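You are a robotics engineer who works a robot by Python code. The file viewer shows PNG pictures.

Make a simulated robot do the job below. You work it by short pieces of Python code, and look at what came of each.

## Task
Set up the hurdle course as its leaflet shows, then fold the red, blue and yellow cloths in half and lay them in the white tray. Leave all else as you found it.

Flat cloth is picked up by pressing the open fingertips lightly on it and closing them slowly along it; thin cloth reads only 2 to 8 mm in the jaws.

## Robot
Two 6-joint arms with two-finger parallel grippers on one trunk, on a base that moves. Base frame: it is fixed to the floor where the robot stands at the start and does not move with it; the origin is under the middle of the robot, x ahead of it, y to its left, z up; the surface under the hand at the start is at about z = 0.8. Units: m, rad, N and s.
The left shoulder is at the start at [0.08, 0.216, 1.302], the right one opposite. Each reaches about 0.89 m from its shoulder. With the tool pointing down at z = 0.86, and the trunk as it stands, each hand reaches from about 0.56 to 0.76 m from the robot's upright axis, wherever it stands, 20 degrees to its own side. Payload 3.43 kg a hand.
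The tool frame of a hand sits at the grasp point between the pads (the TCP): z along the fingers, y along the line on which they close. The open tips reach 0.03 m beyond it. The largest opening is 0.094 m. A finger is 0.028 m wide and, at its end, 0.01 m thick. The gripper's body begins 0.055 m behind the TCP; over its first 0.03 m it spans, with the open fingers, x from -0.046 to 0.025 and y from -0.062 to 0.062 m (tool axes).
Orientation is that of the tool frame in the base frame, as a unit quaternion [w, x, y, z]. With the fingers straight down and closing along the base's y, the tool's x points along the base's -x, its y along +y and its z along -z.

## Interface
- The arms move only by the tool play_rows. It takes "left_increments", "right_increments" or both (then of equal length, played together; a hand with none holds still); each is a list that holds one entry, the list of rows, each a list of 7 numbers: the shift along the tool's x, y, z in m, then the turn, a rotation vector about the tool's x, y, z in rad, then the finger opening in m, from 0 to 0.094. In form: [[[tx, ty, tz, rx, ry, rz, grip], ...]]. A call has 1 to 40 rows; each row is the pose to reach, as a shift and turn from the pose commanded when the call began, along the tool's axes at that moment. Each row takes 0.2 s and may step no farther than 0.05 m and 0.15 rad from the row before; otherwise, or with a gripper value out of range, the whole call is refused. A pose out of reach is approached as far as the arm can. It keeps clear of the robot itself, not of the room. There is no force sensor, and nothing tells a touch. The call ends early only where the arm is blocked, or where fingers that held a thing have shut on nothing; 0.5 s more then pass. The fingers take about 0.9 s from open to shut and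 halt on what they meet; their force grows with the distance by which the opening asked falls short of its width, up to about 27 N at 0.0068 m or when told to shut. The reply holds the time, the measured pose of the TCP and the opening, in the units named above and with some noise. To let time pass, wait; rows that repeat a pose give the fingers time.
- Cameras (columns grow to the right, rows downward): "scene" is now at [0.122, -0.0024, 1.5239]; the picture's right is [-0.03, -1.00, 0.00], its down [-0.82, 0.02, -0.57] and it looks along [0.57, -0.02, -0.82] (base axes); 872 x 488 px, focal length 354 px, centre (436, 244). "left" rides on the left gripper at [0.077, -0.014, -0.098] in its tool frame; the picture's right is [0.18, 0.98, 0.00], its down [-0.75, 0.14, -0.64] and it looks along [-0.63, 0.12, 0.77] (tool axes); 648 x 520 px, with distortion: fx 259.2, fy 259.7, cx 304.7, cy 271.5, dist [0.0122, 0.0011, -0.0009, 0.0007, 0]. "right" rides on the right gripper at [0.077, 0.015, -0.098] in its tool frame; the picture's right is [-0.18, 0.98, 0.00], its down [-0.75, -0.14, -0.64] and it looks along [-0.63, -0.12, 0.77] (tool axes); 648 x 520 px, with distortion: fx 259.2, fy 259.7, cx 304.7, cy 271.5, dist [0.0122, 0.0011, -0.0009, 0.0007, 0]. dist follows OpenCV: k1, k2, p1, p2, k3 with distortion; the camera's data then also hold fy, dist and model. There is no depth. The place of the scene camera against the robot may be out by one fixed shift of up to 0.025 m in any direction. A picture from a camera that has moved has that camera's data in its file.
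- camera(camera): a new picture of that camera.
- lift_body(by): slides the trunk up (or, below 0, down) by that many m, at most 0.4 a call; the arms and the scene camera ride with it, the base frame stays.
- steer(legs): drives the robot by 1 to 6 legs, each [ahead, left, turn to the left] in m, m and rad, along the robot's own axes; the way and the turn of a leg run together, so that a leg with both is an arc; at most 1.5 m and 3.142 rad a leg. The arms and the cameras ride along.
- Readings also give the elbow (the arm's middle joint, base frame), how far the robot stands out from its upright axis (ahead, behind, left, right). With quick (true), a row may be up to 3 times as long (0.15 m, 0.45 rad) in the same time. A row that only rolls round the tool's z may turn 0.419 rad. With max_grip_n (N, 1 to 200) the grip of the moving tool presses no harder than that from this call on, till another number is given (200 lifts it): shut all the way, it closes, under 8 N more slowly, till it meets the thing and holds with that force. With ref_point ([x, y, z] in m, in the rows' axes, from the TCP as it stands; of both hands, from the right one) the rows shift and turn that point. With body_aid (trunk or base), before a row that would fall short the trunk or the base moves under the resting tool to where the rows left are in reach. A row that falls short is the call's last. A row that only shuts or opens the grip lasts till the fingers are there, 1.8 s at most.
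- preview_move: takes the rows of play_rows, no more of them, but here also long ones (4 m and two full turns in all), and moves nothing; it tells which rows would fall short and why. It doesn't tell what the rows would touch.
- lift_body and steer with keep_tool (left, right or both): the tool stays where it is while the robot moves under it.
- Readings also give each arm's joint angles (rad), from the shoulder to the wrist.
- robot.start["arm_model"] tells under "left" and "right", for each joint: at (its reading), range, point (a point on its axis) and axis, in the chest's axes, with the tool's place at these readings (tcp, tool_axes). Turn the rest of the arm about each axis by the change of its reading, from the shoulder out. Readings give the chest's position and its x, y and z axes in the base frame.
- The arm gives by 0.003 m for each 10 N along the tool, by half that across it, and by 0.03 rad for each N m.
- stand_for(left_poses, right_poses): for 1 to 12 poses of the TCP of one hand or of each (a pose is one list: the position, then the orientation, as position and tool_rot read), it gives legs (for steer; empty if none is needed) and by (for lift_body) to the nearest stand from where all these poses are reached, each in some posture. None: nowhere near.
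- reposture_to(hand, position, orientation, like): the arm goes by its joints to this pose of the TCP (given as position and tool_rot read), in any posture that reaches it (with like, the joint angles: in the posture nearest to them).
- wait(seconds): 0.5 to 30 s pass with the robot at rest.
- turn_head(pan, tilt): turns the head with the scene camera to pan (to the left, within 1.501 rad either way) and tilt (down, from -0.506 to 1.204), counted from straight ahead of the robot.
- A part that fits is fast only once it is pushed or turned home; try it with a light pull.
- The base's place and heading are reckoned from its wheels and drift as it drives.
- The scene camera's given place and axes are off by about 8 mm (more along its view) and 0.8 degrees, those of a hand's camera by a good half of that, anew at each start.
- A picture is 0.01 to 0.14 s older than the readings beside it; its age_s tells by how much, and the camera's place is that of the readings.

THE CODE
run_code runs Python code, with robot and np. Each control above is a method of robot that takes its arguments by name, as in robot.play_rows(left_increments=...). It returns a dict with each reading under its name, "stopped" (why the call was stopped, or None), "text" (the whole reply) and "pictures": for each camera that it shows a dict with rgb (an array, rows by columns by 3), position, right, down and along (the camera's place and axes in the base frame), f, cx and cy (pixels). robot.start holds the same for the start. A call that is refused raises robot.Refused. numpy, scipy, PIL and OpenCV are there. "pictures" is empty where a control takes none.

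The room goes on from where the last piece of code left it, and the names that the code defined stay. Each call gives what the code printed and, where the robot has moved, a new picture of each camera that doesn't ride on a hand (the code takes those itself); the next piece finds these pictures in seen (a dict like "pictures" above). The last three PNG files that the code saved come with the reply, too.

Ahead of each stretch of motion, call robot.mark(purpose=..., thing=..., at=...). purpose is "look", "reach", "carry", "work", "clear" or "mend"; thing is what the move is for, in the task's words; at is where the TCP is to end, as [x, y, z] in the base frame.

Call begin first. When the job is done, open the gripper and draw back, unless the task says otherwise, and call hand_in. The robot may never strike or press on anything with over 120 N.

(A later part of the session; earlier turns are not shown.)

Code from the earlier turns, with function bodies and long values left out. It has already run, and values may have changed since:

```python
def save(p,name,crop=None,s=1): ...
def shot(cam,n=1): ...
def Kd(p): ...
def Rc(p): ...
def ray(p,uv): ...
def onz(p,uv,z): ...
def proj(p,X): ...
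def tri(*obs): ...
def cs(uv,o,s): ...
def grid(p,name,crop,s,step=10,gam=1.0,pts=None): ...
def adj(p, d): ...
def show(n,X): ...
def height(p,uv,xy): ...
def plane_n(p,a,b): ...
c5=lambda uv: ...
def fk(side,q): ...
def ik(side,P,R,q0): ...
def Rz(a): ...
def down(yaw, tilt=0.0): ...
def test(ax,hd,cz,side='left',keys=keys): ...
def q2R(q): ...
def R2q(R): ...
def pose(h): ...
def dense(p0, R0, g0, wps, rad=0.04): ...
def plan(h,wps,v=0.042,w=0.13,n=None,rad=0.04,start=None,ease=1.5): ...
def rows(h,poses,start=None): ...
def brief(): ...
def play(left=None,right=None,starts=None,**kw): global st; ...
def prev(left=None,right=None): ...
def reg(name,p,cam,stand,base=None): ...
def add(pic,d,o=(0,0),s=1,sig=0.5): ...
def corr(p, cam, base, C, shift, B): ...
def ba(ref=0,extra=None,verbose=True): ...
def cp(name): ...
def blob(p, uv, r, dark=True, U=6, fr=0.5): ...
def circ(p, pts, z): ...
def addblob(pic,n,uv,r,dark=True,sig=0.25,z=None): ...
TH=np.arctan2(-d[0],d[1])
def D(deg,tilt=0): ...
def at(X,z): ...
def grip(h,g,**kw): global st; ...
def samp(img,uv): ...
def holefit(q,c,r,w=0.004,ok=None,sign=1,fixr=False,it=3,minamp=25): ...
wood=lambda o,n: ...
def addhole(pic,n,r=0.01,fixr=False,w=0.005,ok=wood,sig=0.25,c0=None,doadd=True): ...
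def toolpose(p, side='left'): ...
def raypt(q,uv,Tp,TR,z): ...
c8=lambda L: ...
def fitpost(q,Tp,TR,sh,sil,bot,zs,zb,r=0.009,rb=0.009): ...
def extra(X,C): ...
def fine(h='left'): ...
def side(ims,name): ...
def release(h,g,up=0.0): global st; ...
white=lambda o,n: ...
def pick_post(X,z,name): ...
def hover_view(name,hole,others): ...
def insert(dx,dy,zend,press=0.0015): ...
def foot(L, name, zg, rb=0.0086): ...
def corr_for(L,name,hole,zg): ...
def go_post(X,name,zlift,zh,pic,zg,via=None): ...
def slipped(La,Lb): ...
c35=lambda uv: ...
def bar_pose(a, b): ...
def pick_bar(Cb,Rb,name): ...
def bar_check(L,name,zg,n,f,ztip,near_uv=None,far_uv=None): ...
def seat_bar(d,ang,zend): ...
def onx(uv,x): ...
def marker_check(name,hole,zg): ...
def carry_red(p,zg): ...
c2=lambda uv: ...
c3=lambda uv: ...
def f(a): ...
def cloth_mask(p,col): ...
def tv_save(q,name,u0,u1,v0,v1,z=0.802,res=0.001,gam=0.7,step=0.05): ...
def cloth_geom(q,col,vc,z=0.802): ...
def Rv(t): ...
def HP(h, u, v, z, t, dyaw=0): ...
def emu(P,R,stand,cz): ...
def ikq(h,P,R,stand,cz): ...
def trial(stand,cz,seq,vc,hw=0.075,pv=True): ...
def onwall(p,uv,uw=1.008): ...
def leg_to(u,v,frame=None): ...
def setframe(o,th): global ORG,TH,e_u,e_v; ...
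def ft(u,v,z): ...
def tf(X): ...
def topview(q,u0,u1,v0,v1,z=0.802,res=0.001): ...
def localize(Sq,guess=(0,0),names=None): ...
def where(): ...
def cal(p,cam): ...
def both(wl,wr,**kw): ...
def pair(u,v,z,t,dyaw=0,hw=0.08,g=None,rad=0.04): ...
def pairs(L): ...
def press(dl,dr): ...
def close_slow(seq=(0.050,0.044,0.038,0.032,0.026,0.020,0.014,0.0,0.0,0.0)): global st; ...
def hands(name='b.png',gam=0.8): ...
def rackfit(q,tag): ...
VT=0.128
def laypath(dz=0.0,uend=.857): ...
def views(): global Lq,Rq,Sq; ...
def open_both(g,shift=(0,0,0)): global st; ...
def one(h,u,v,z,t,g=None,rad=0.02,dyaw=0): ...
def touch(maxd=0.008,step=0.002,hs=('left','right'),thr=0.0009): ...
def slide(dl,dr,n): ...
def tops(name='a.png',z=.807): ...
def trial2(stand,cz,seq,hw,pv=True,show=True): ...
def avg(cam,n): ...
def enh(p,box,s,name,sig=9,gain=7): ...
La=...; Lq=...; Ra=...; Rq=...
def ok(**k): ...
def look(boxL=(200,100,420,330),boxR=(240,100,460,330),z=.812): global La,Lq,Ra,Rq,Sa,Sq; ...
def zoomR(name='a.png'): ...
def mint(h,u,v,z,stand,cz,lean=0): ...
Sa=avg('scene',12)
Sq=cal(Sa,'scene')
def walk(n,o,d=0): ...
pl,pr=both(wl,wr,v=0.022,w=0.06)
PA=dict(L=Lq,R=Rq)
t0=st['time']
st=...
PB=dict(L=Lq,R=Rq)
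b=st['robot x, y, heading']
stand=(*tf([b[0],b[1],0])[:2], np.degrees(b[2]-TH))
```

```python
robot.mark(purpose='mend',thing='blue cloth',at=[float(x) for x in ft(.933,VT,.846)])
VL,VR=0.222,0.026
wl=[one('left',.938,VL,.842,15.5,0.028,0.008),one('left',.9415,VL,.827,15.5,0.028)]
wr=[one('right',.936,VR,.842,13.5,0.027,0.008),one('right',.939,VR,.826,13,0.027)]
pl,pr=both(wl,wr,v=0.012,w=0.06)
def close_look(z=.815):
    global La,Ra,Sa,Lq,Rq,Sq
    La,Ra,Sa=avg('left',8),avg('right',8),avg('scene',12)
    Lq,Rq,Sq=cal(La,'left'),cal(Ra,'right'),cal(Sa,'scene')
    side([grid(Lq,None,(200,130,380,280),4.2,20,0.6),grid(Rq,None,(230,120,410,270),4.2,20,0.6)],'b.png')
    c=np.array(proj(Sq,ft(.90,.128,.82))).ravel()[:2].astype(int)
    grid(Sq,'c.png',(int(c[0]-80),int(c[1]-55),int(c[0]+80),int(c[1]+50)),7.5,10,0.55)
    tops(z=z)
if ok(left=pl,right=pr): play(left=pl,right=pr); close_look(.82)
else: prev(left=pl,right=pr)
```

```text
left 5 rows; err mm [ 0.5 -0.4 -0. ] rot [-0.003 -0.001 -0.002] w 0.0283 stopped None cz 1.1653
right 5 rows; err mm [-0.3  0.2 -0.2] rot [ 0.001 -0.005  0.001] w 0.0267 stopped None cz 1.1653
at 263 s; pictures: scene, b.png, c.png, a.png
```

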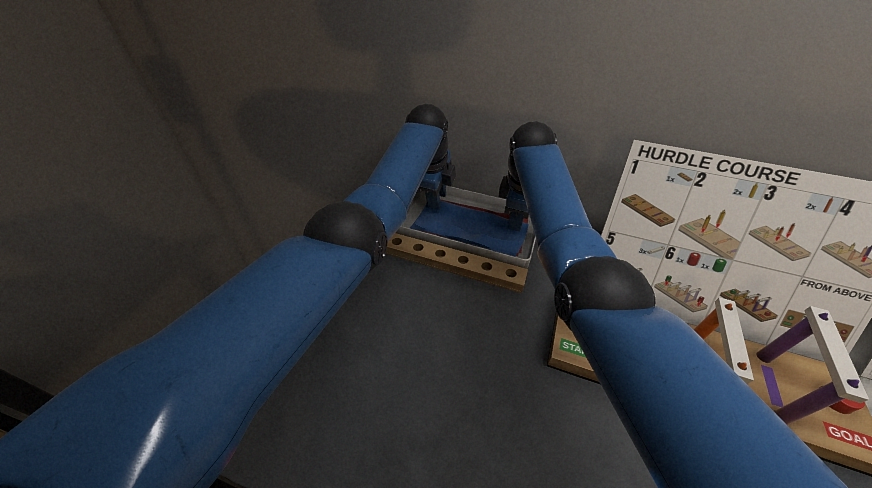

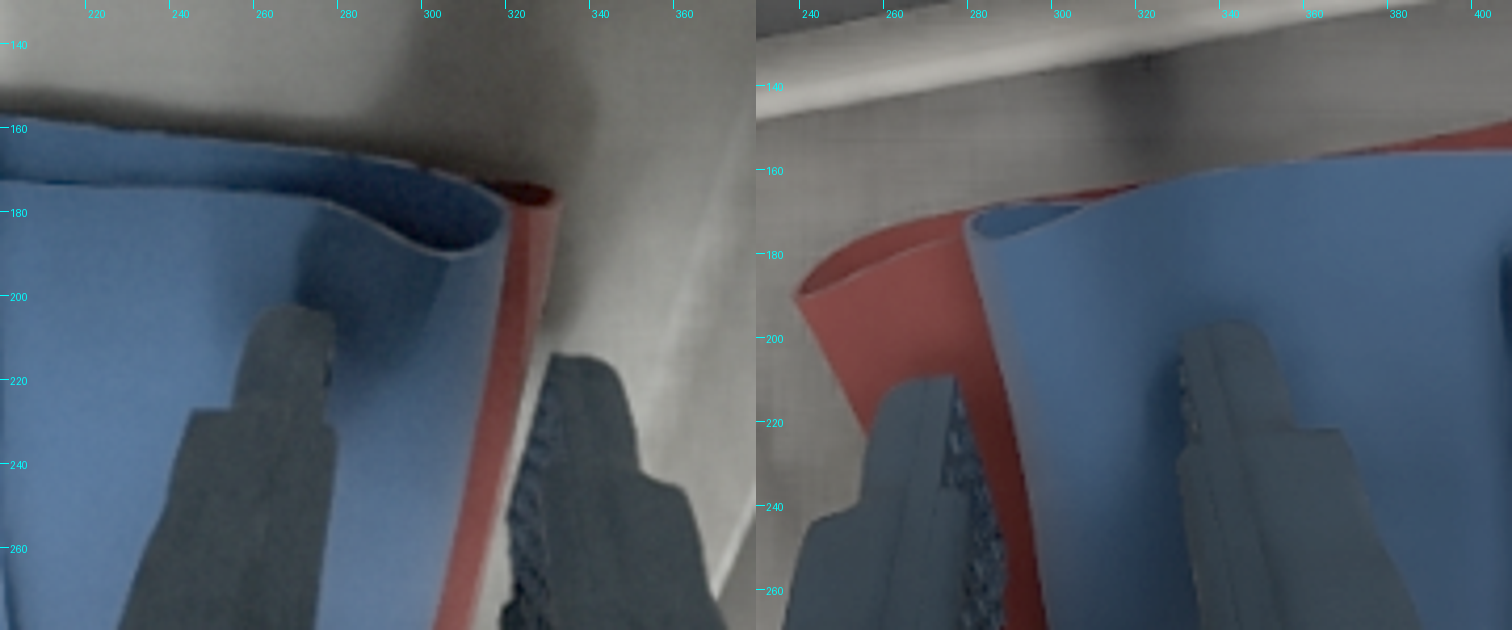

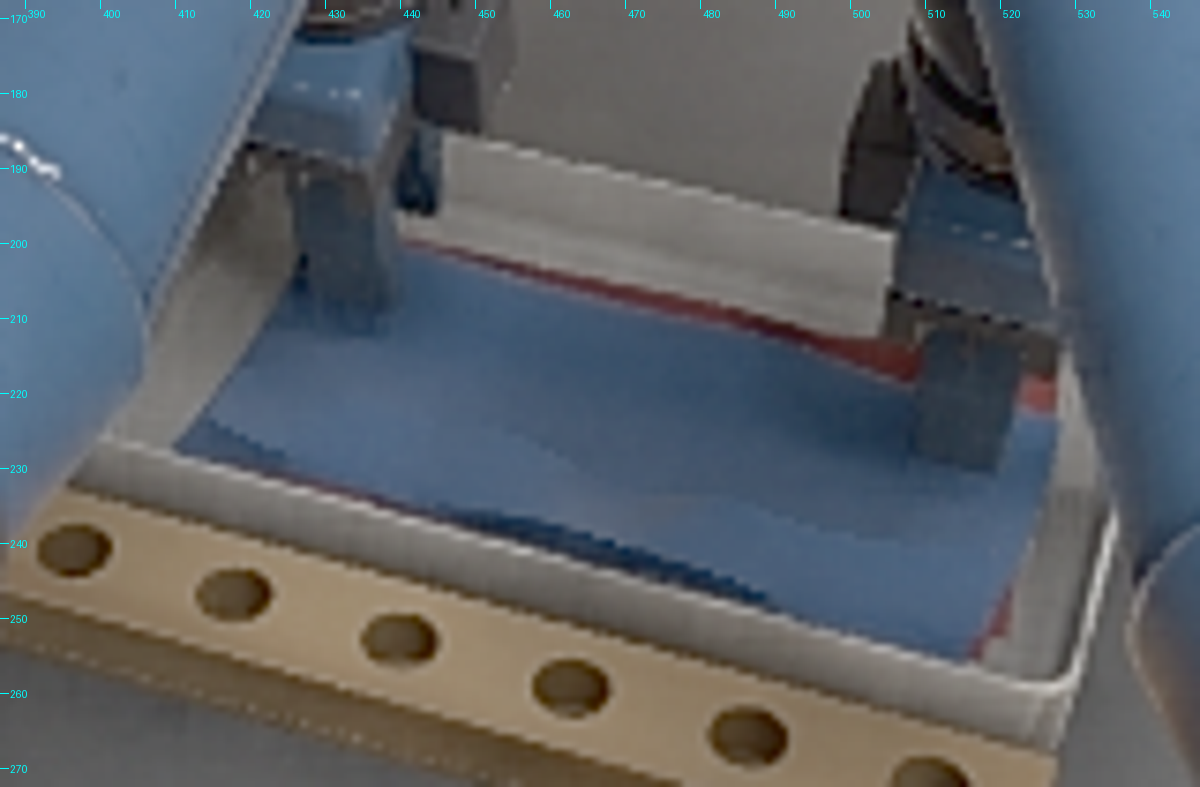

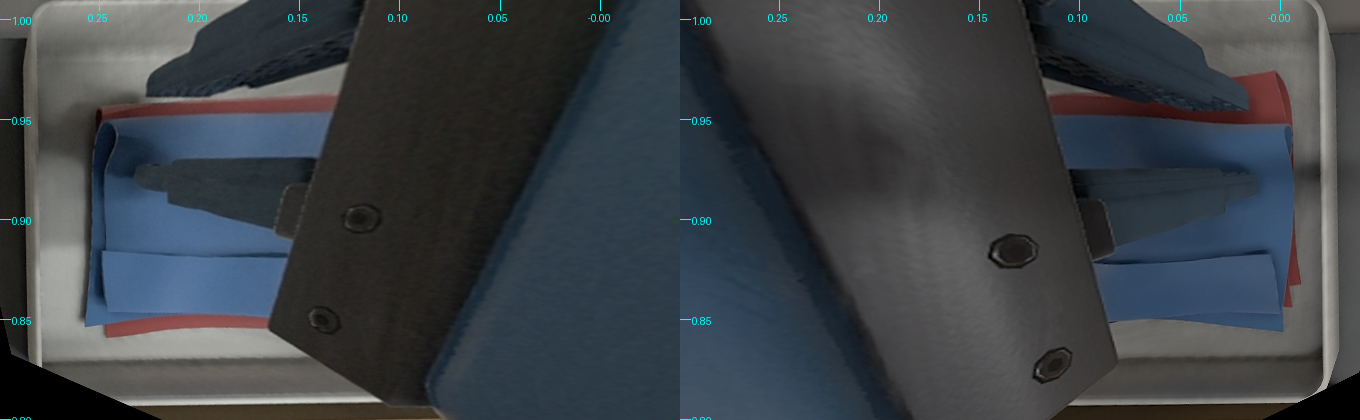

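```python
def nearpose(h,un,v,zn,t,g):
    # pose whose near pad edge is at (un,zn) with opening g
    return HP(h,un+g/2*np.cos(np.radians(t)),v,zn+g/2*np.sin(np.radians(t)),t)
NL_=dict(un=.928,v=VL,zn=.8135,t=15.5); NR_=dict(un=.926,v=VR,zn=.8130,t=13)
def rowsfor(h,N,g0,gs):
    P0,R0=nearpose(h,g=g0,**N); p,_=pose(h)
    out=[((p+P0)/2,R0,g0),(P0,R0,g0)]
    gp=g0
    for g in gs:
        P_,R_=nearpose(h,g=gp,**N); out.append((P_,R_,g)); gp=g
    P_,R_=nearpose(h,g=gp,**N); out.append((P_,R_,gp))
    return out
pl=rowsfor('left',NL_,.028,(.024,.020,.016)); pr=rowsfor('right',NR_,.027,(.0235,.020,.016))
if ok(left=pl,right=pr): play(left=pl,right=pr); close_look(.82)
else: prev(left=pl,right=pr)
```

```text
left 6 rows; err mm [-0.7  0.2 -0.1] rot [ 0.004  0.004 -0.002] w 0.0165 stopped None cz 1.1653
right 6 rows; err mm [ 0.2 -0.6  0.6] rot [0.001 0.007 0.001] w 0.0157 stopped None cz 1.1653
at 271 s; pictures: scene, b.png, c.png, a.png
```

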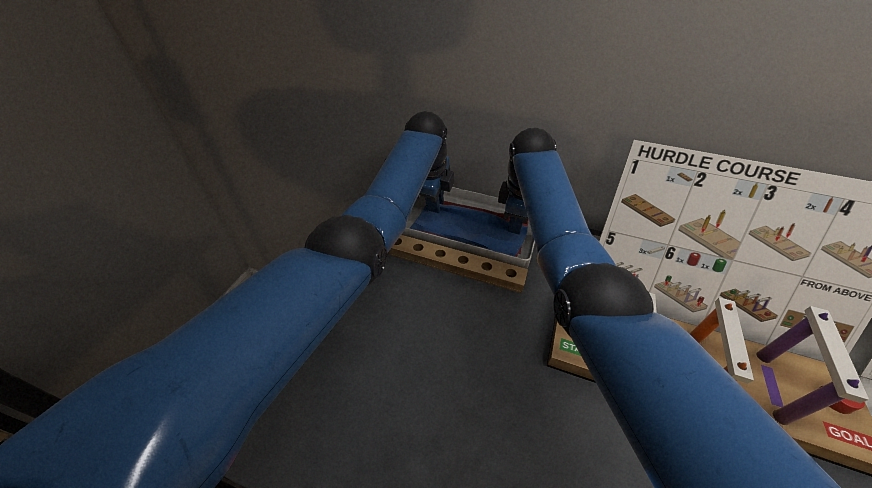

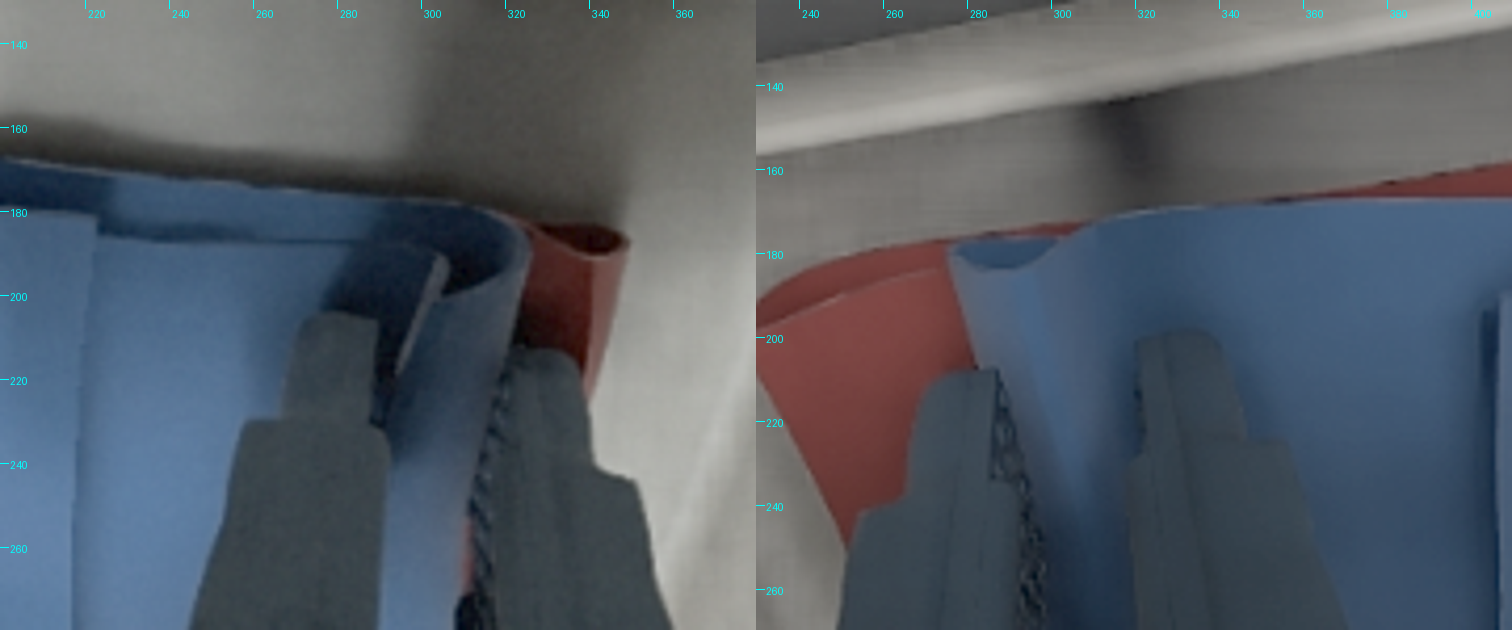

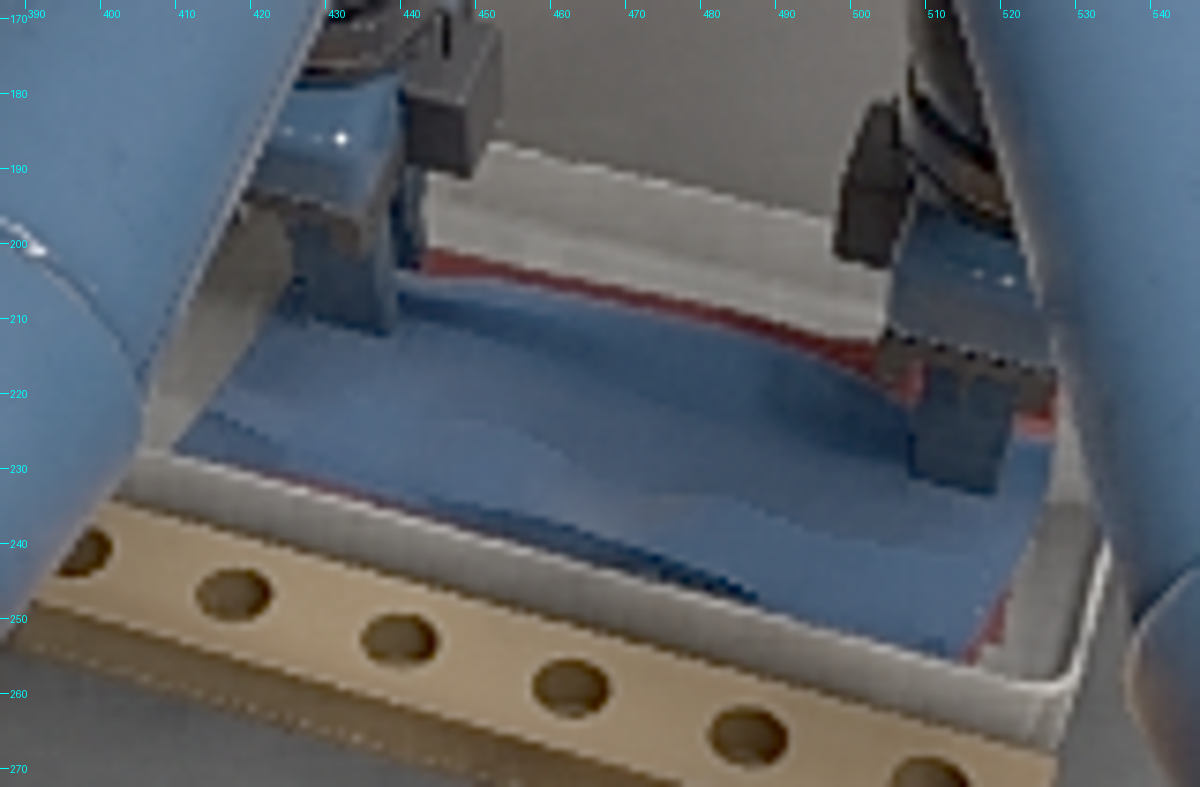

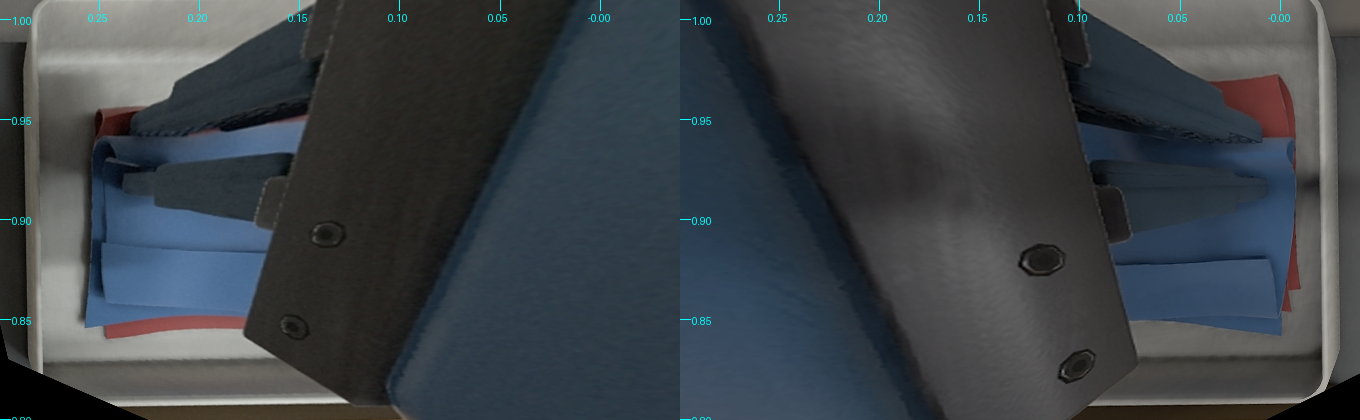

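```python
pl=[(*nearpose('left',g=.014,**NL_),.0125),(*nearpose('left',g=.011,**NL_),0.0),(*nearpose('left',g=.008,**NL_),0.0)]
pr=[(*nearpose('right',g=.014,**NR_),.0125),(*nearpose('right',g=.010,**NR_),0.0),(*nearpose('right',g=.007,**NR_),0.0)]
pl+= [pl[-1]]*2; pr+=[pr[-1]]*2
play(left=pl,right=pr)
close_look(.82)
```

```text
left 5 rows; err mm [-0.2 -0.3  1.2] rot [-0.004 -0.001  0.007] w 0.0027 stopped None cz 1.1654
right 5 rows; err mm [0.  0.3 0.9] rot [ 0.002 -0.007  0.001] w 0.0022 stopped None cz 1.1654
at 272 s; pictures: scene, b.png, c.png, a.png
```

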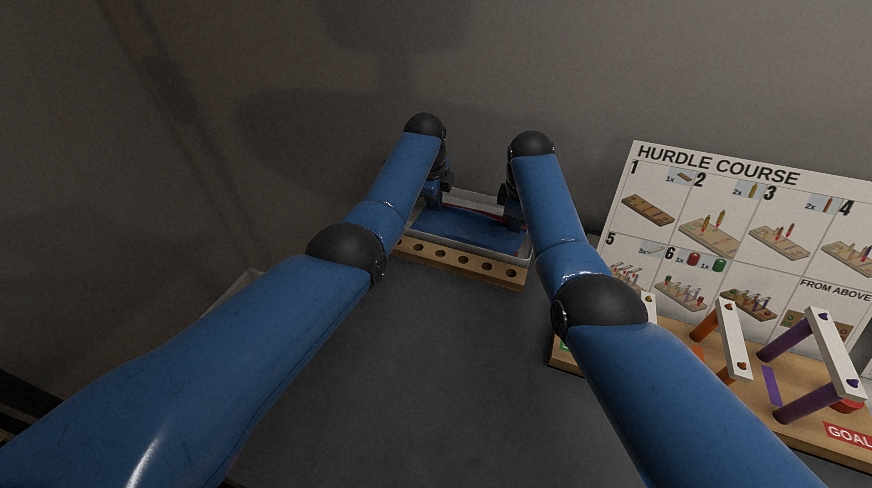

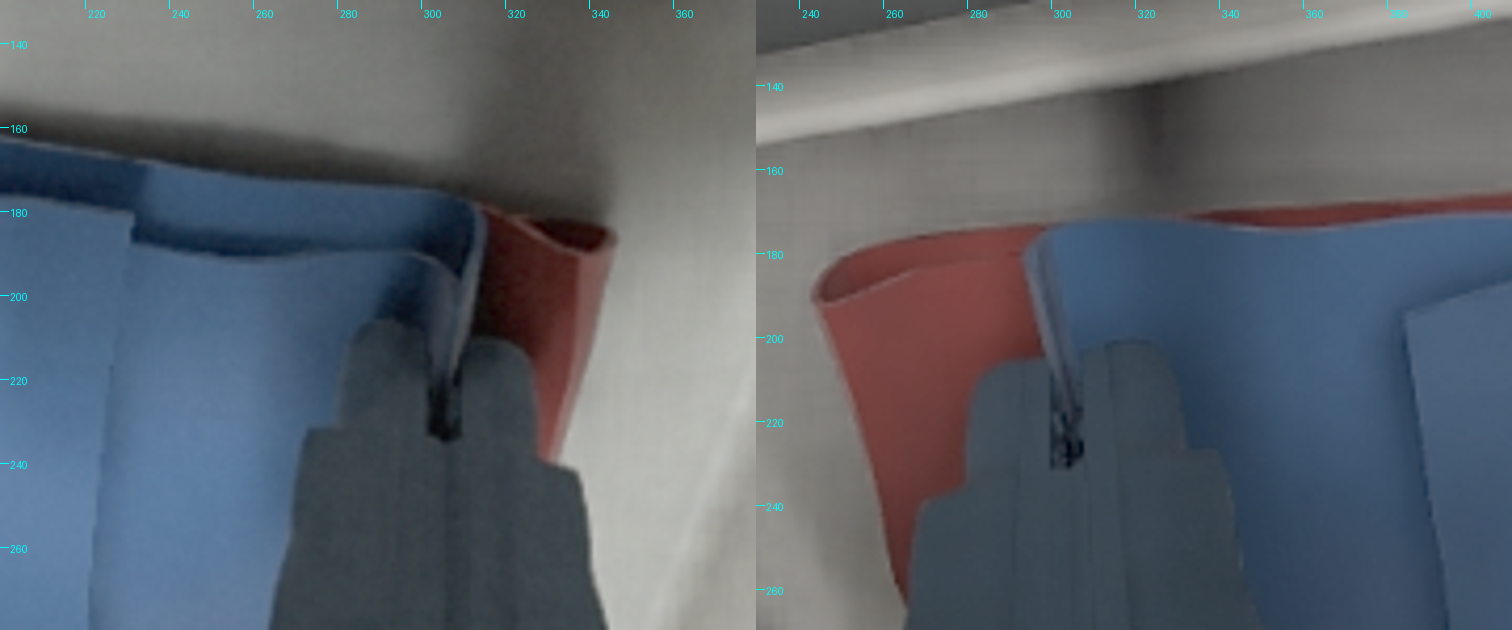

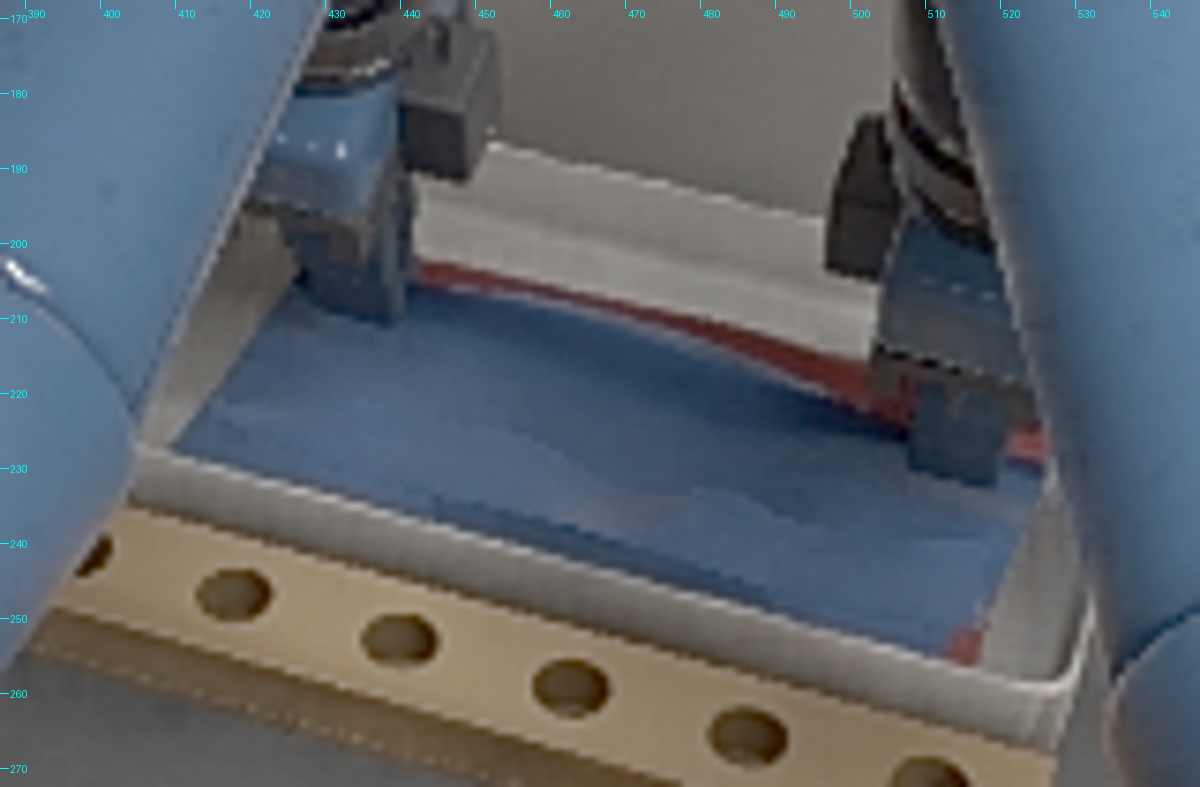

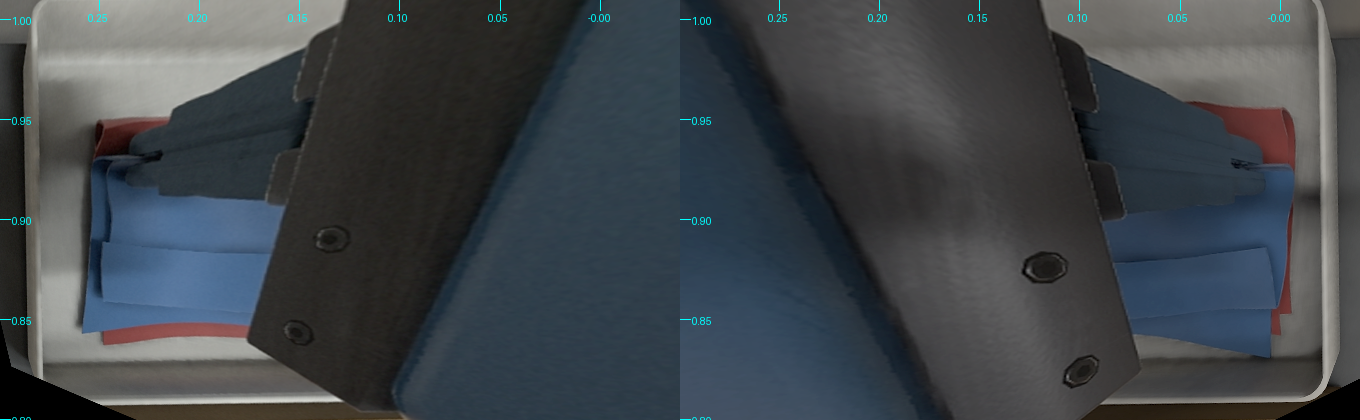

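```python
wl=[one('left',.930,VL,.824,15.5,0.0,0.004),one('left',.917,VL,.840,13,0.0)]
wr=[one('right',.928,VR,.824,13,0.0,0.004),one('right',.917,VR,.840,12,0.0)]
pl,pr=both(wl,wr,v=0.009,w=0.06,ease=1)
if ok(left=pl,right=pr): play(left=pl,right=pr); close_look(.812)
else: prev(left=pl,right=pr)
```

```text
left 5 rows; err mm [ 0.2 -0.4 -0.8] rot [ 0.002 -0.001 -0.   ] w 0.0027 stopped None cz 1.1653
right 5 rows; err mm [ 0.2  0.3 -0.5] rot [-0.005  0.004 -0.005] w 0.0022 stopped None cz 1.1653
at 273 s; pictures: scene, b.png, c.png, a.png
```

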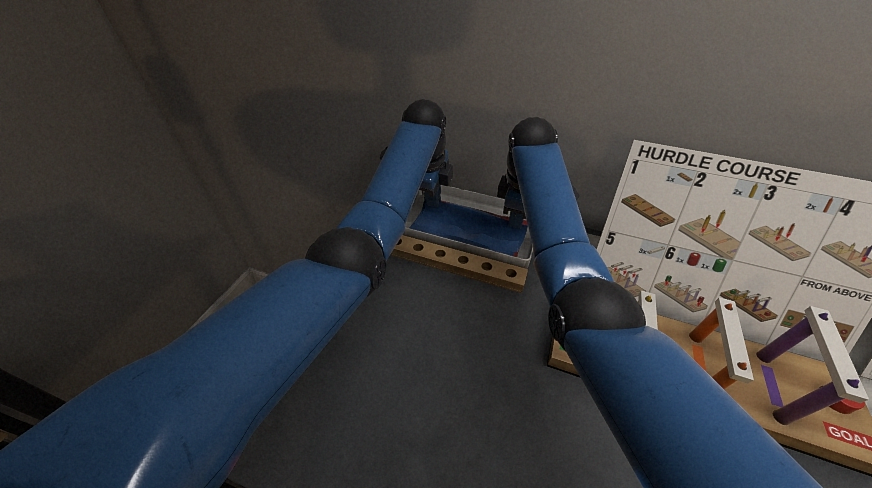

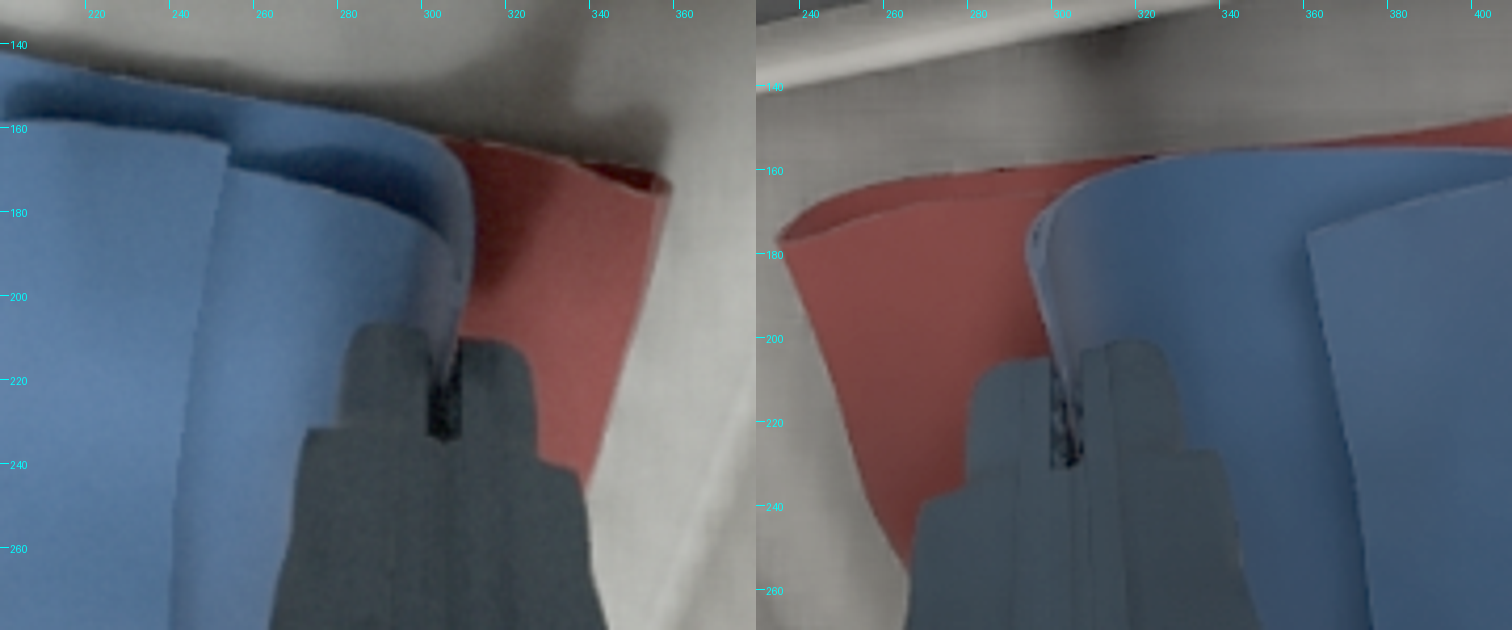

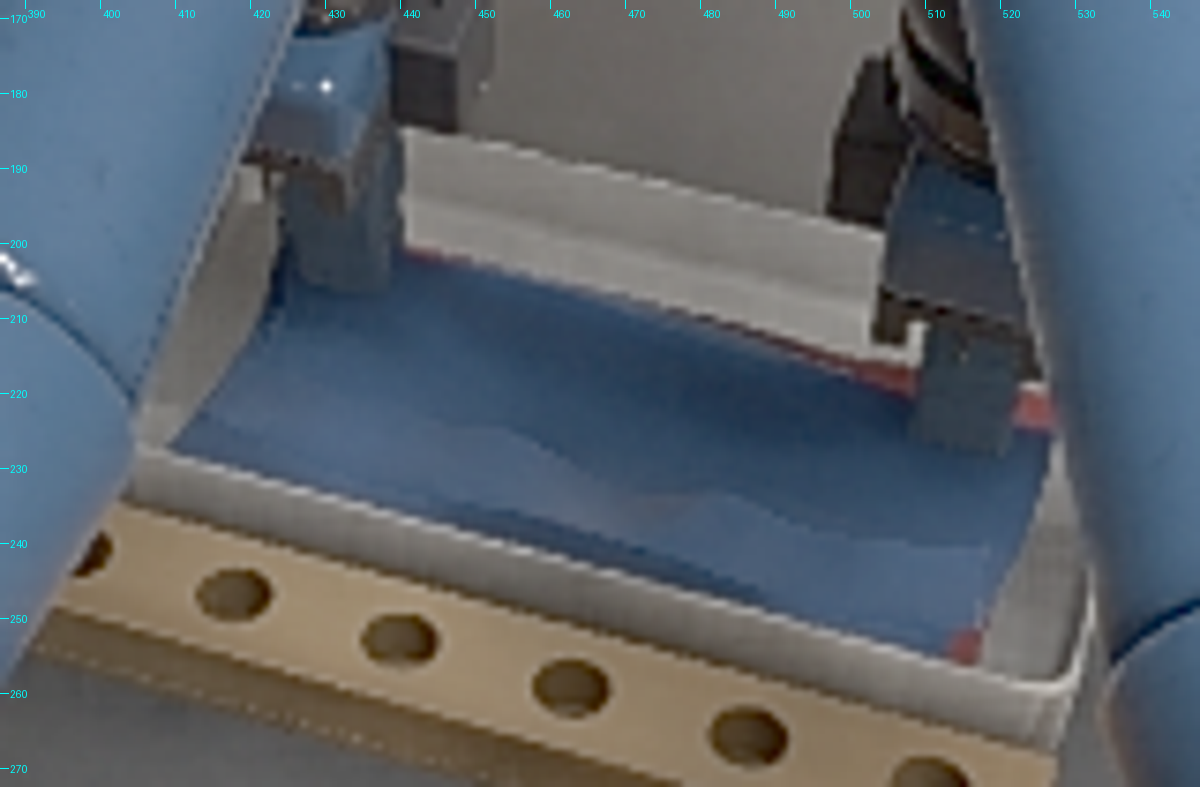

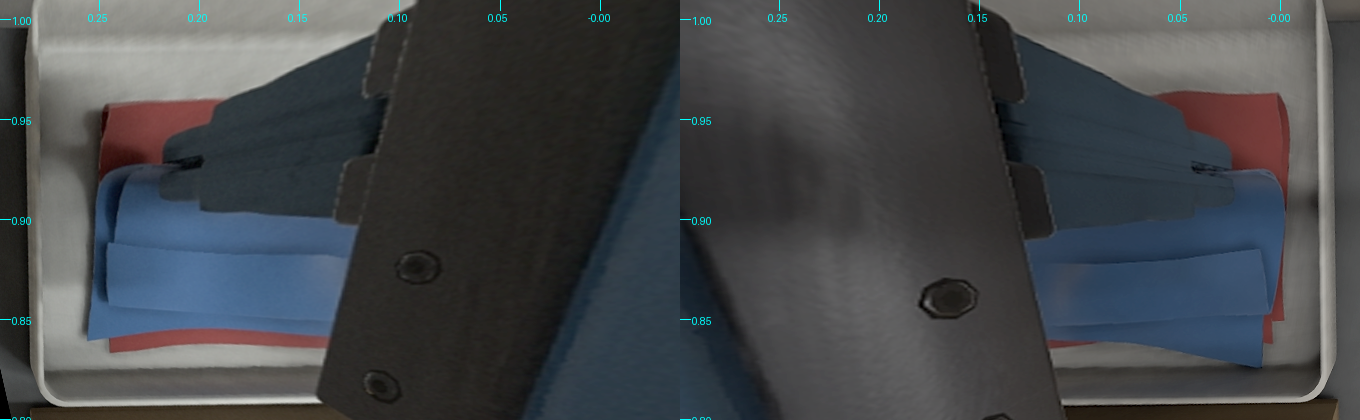

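```python
wl=[one('left',.895,VL,.872,11,0.0,0.01),one('left',.876,VL,.908,10,0.0)]
wr=[one('right',.895,VR,.872,11,0.0,0.01),one('right',.876,VR,.908,10,0.0)]
pl,pr=both(wl,wr,v=0.012,w=0.06,ease=1.2)
def mid_look(z=.812):
    global La,Ra,Sa,Lq,Rq,Sq
    La,Ra,Sa=avg('left',8),avg('right',8),avg('scene',12)
    Lq,Rq,Sq=cal(La,'left'),cal(Ra,'right'),cal(Sa,'scene')
    side([grid(Lq,None,(200,90,420,310),3.4,20,0.6),grid(Rq,None,(200,90,420,310),3.4,20,0.6)],'b.png')
    c=np.array(proj(Sq,ft(.89,.128,.84))).ravel()[:2].astype(int)
    grid(Sq,'c.png',(int(c[0]-80),int(c[1]-55),int(c[0]+80),int(c[1]+50)),7.5,10,0.55)
    tops(z=z)
if ok(left=pl,right=pr): play(left=pl,right=pr); mid_look(.812)
else: prev(left=pl,right=pr)
```

```text
left 8 rows; err mm [ 0.4  0.4 -0.6] rot [-0.003 -0.001  0.   ] w 0.0027 stopped None cz 1.1653
right 8 rows; err mm [-0.4 -0.5 -0.7] rot [0.004 0.001 0.001] w 0.0022 stopped None cz 1.1653
at 275 s; pictures: scene, b.png, c.png, a.png
```

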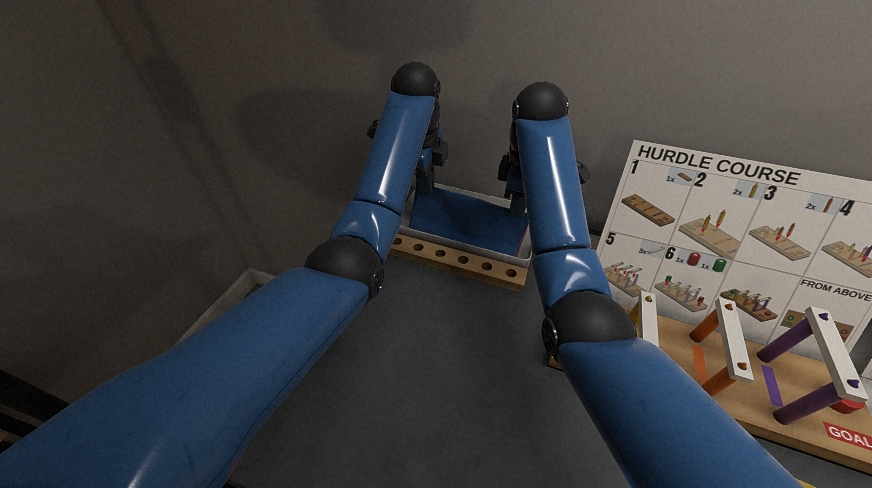

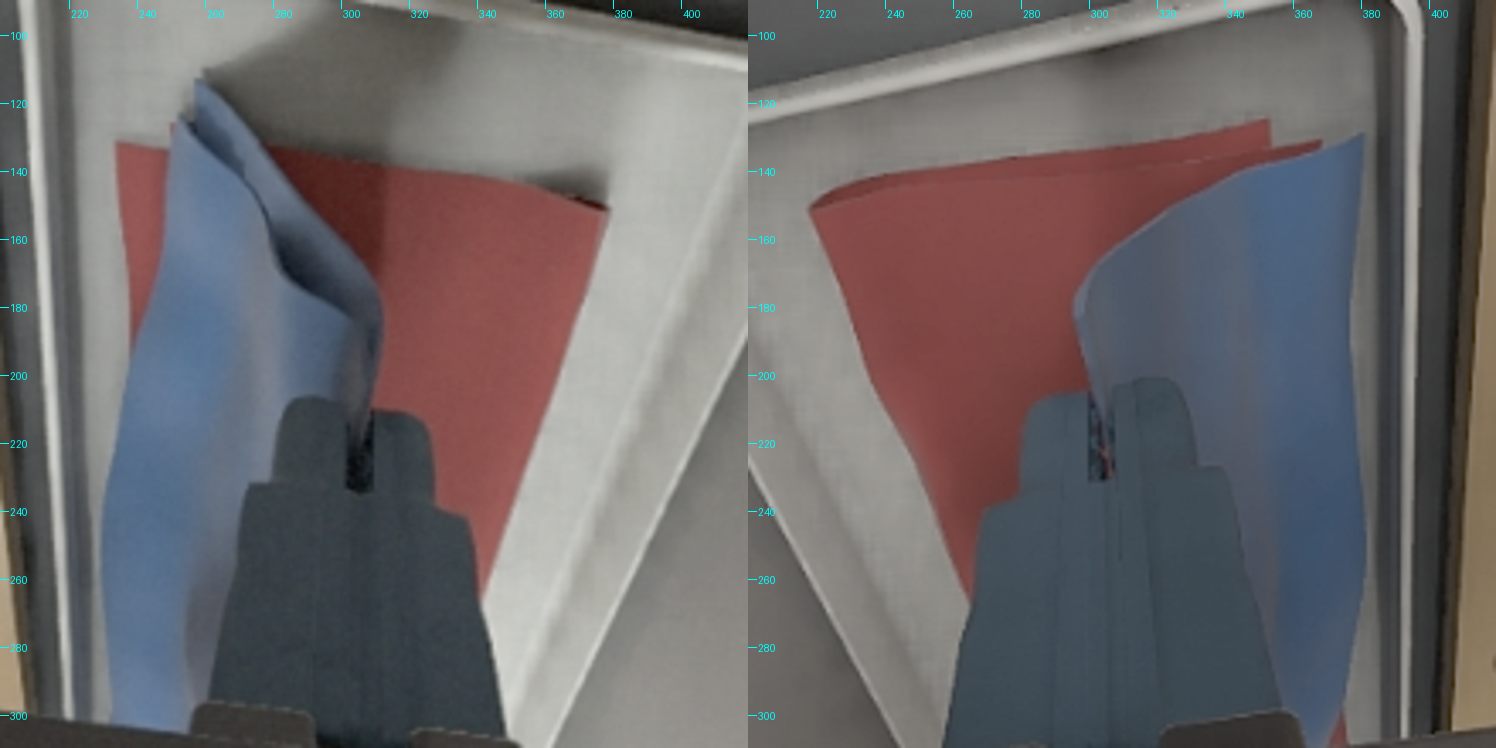

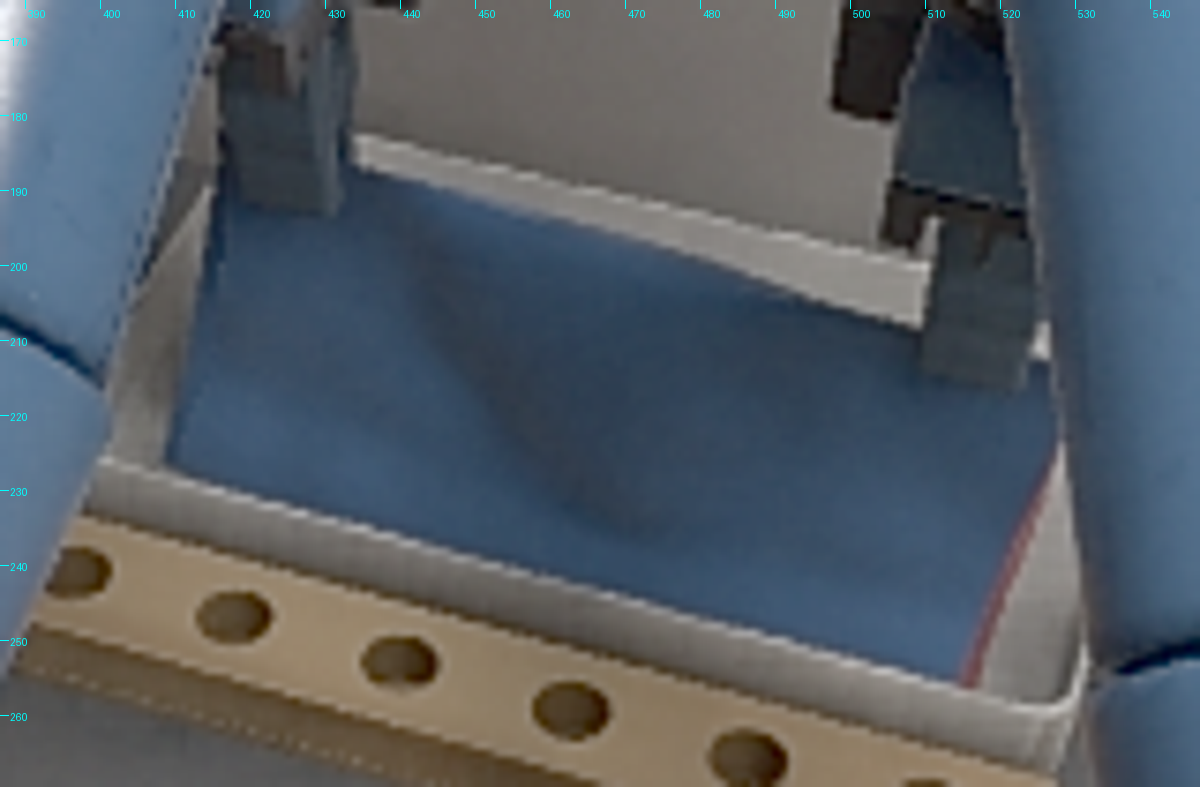

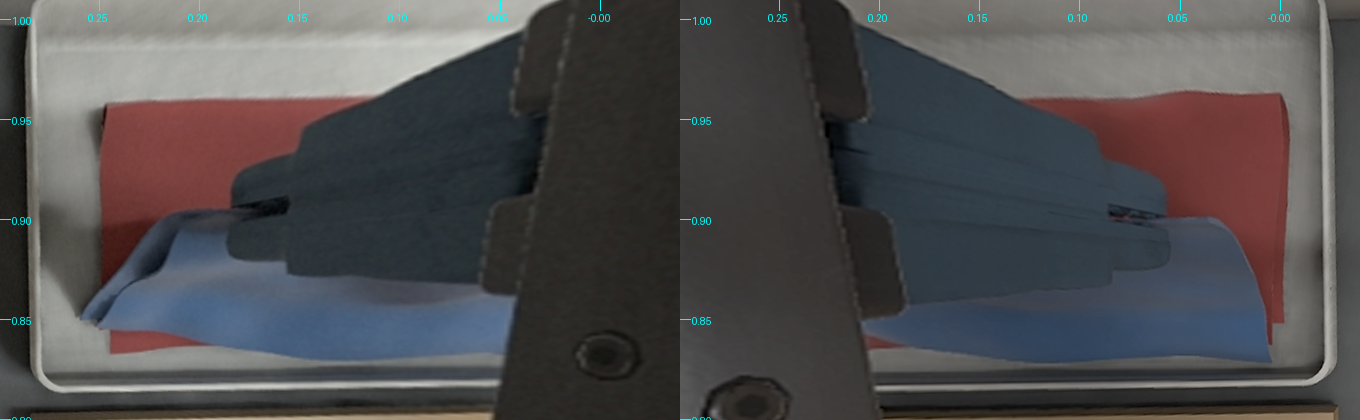

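```python
robot.mark(purpose='carry',thing='blue cloth',at=[float(x) for x in ft(.946,VT,.848)])
wl=[one('left',.895,VL,.903,12,0.0,0.01),one('left',.925,VL,.867,16,0.0,0.015),one('left',.947,VL,.837,20,0.0,0.008),one('left',.954,VL,.822,22,0.0)]
wr=[one('right',.897,VR,.903,12,0.0,0.01),one('right',.928,VR,.867,15,0.0,0.015),one('right',.951,VR,.837,19,0.0,0.008),one('right',.959,VR,.821,21,0.0)]
pl,pr=both(wl,wr,v=0.012,w=0.06,ease=1.5); print(len(pl))
if ok(left=pl,right=pr): play(left=pl,right=pr); mid_look(.812)
else: prev(left=pl,right=pr)
```

```text
12
left 12 rows; err mm [-0.6 -0.   0.7] rot [ 0.005 -0.003 -0.003] w 0.0027 stopped None cz 1.1653
right 12 rows; err mm [-0.2 -0.1  0.4] rot [ 0.002 -0.002 -0.002] w 0.0022 stopped None cz 1.1653
at 278 s; pictures: scene, b.png, c.png, a.png
```

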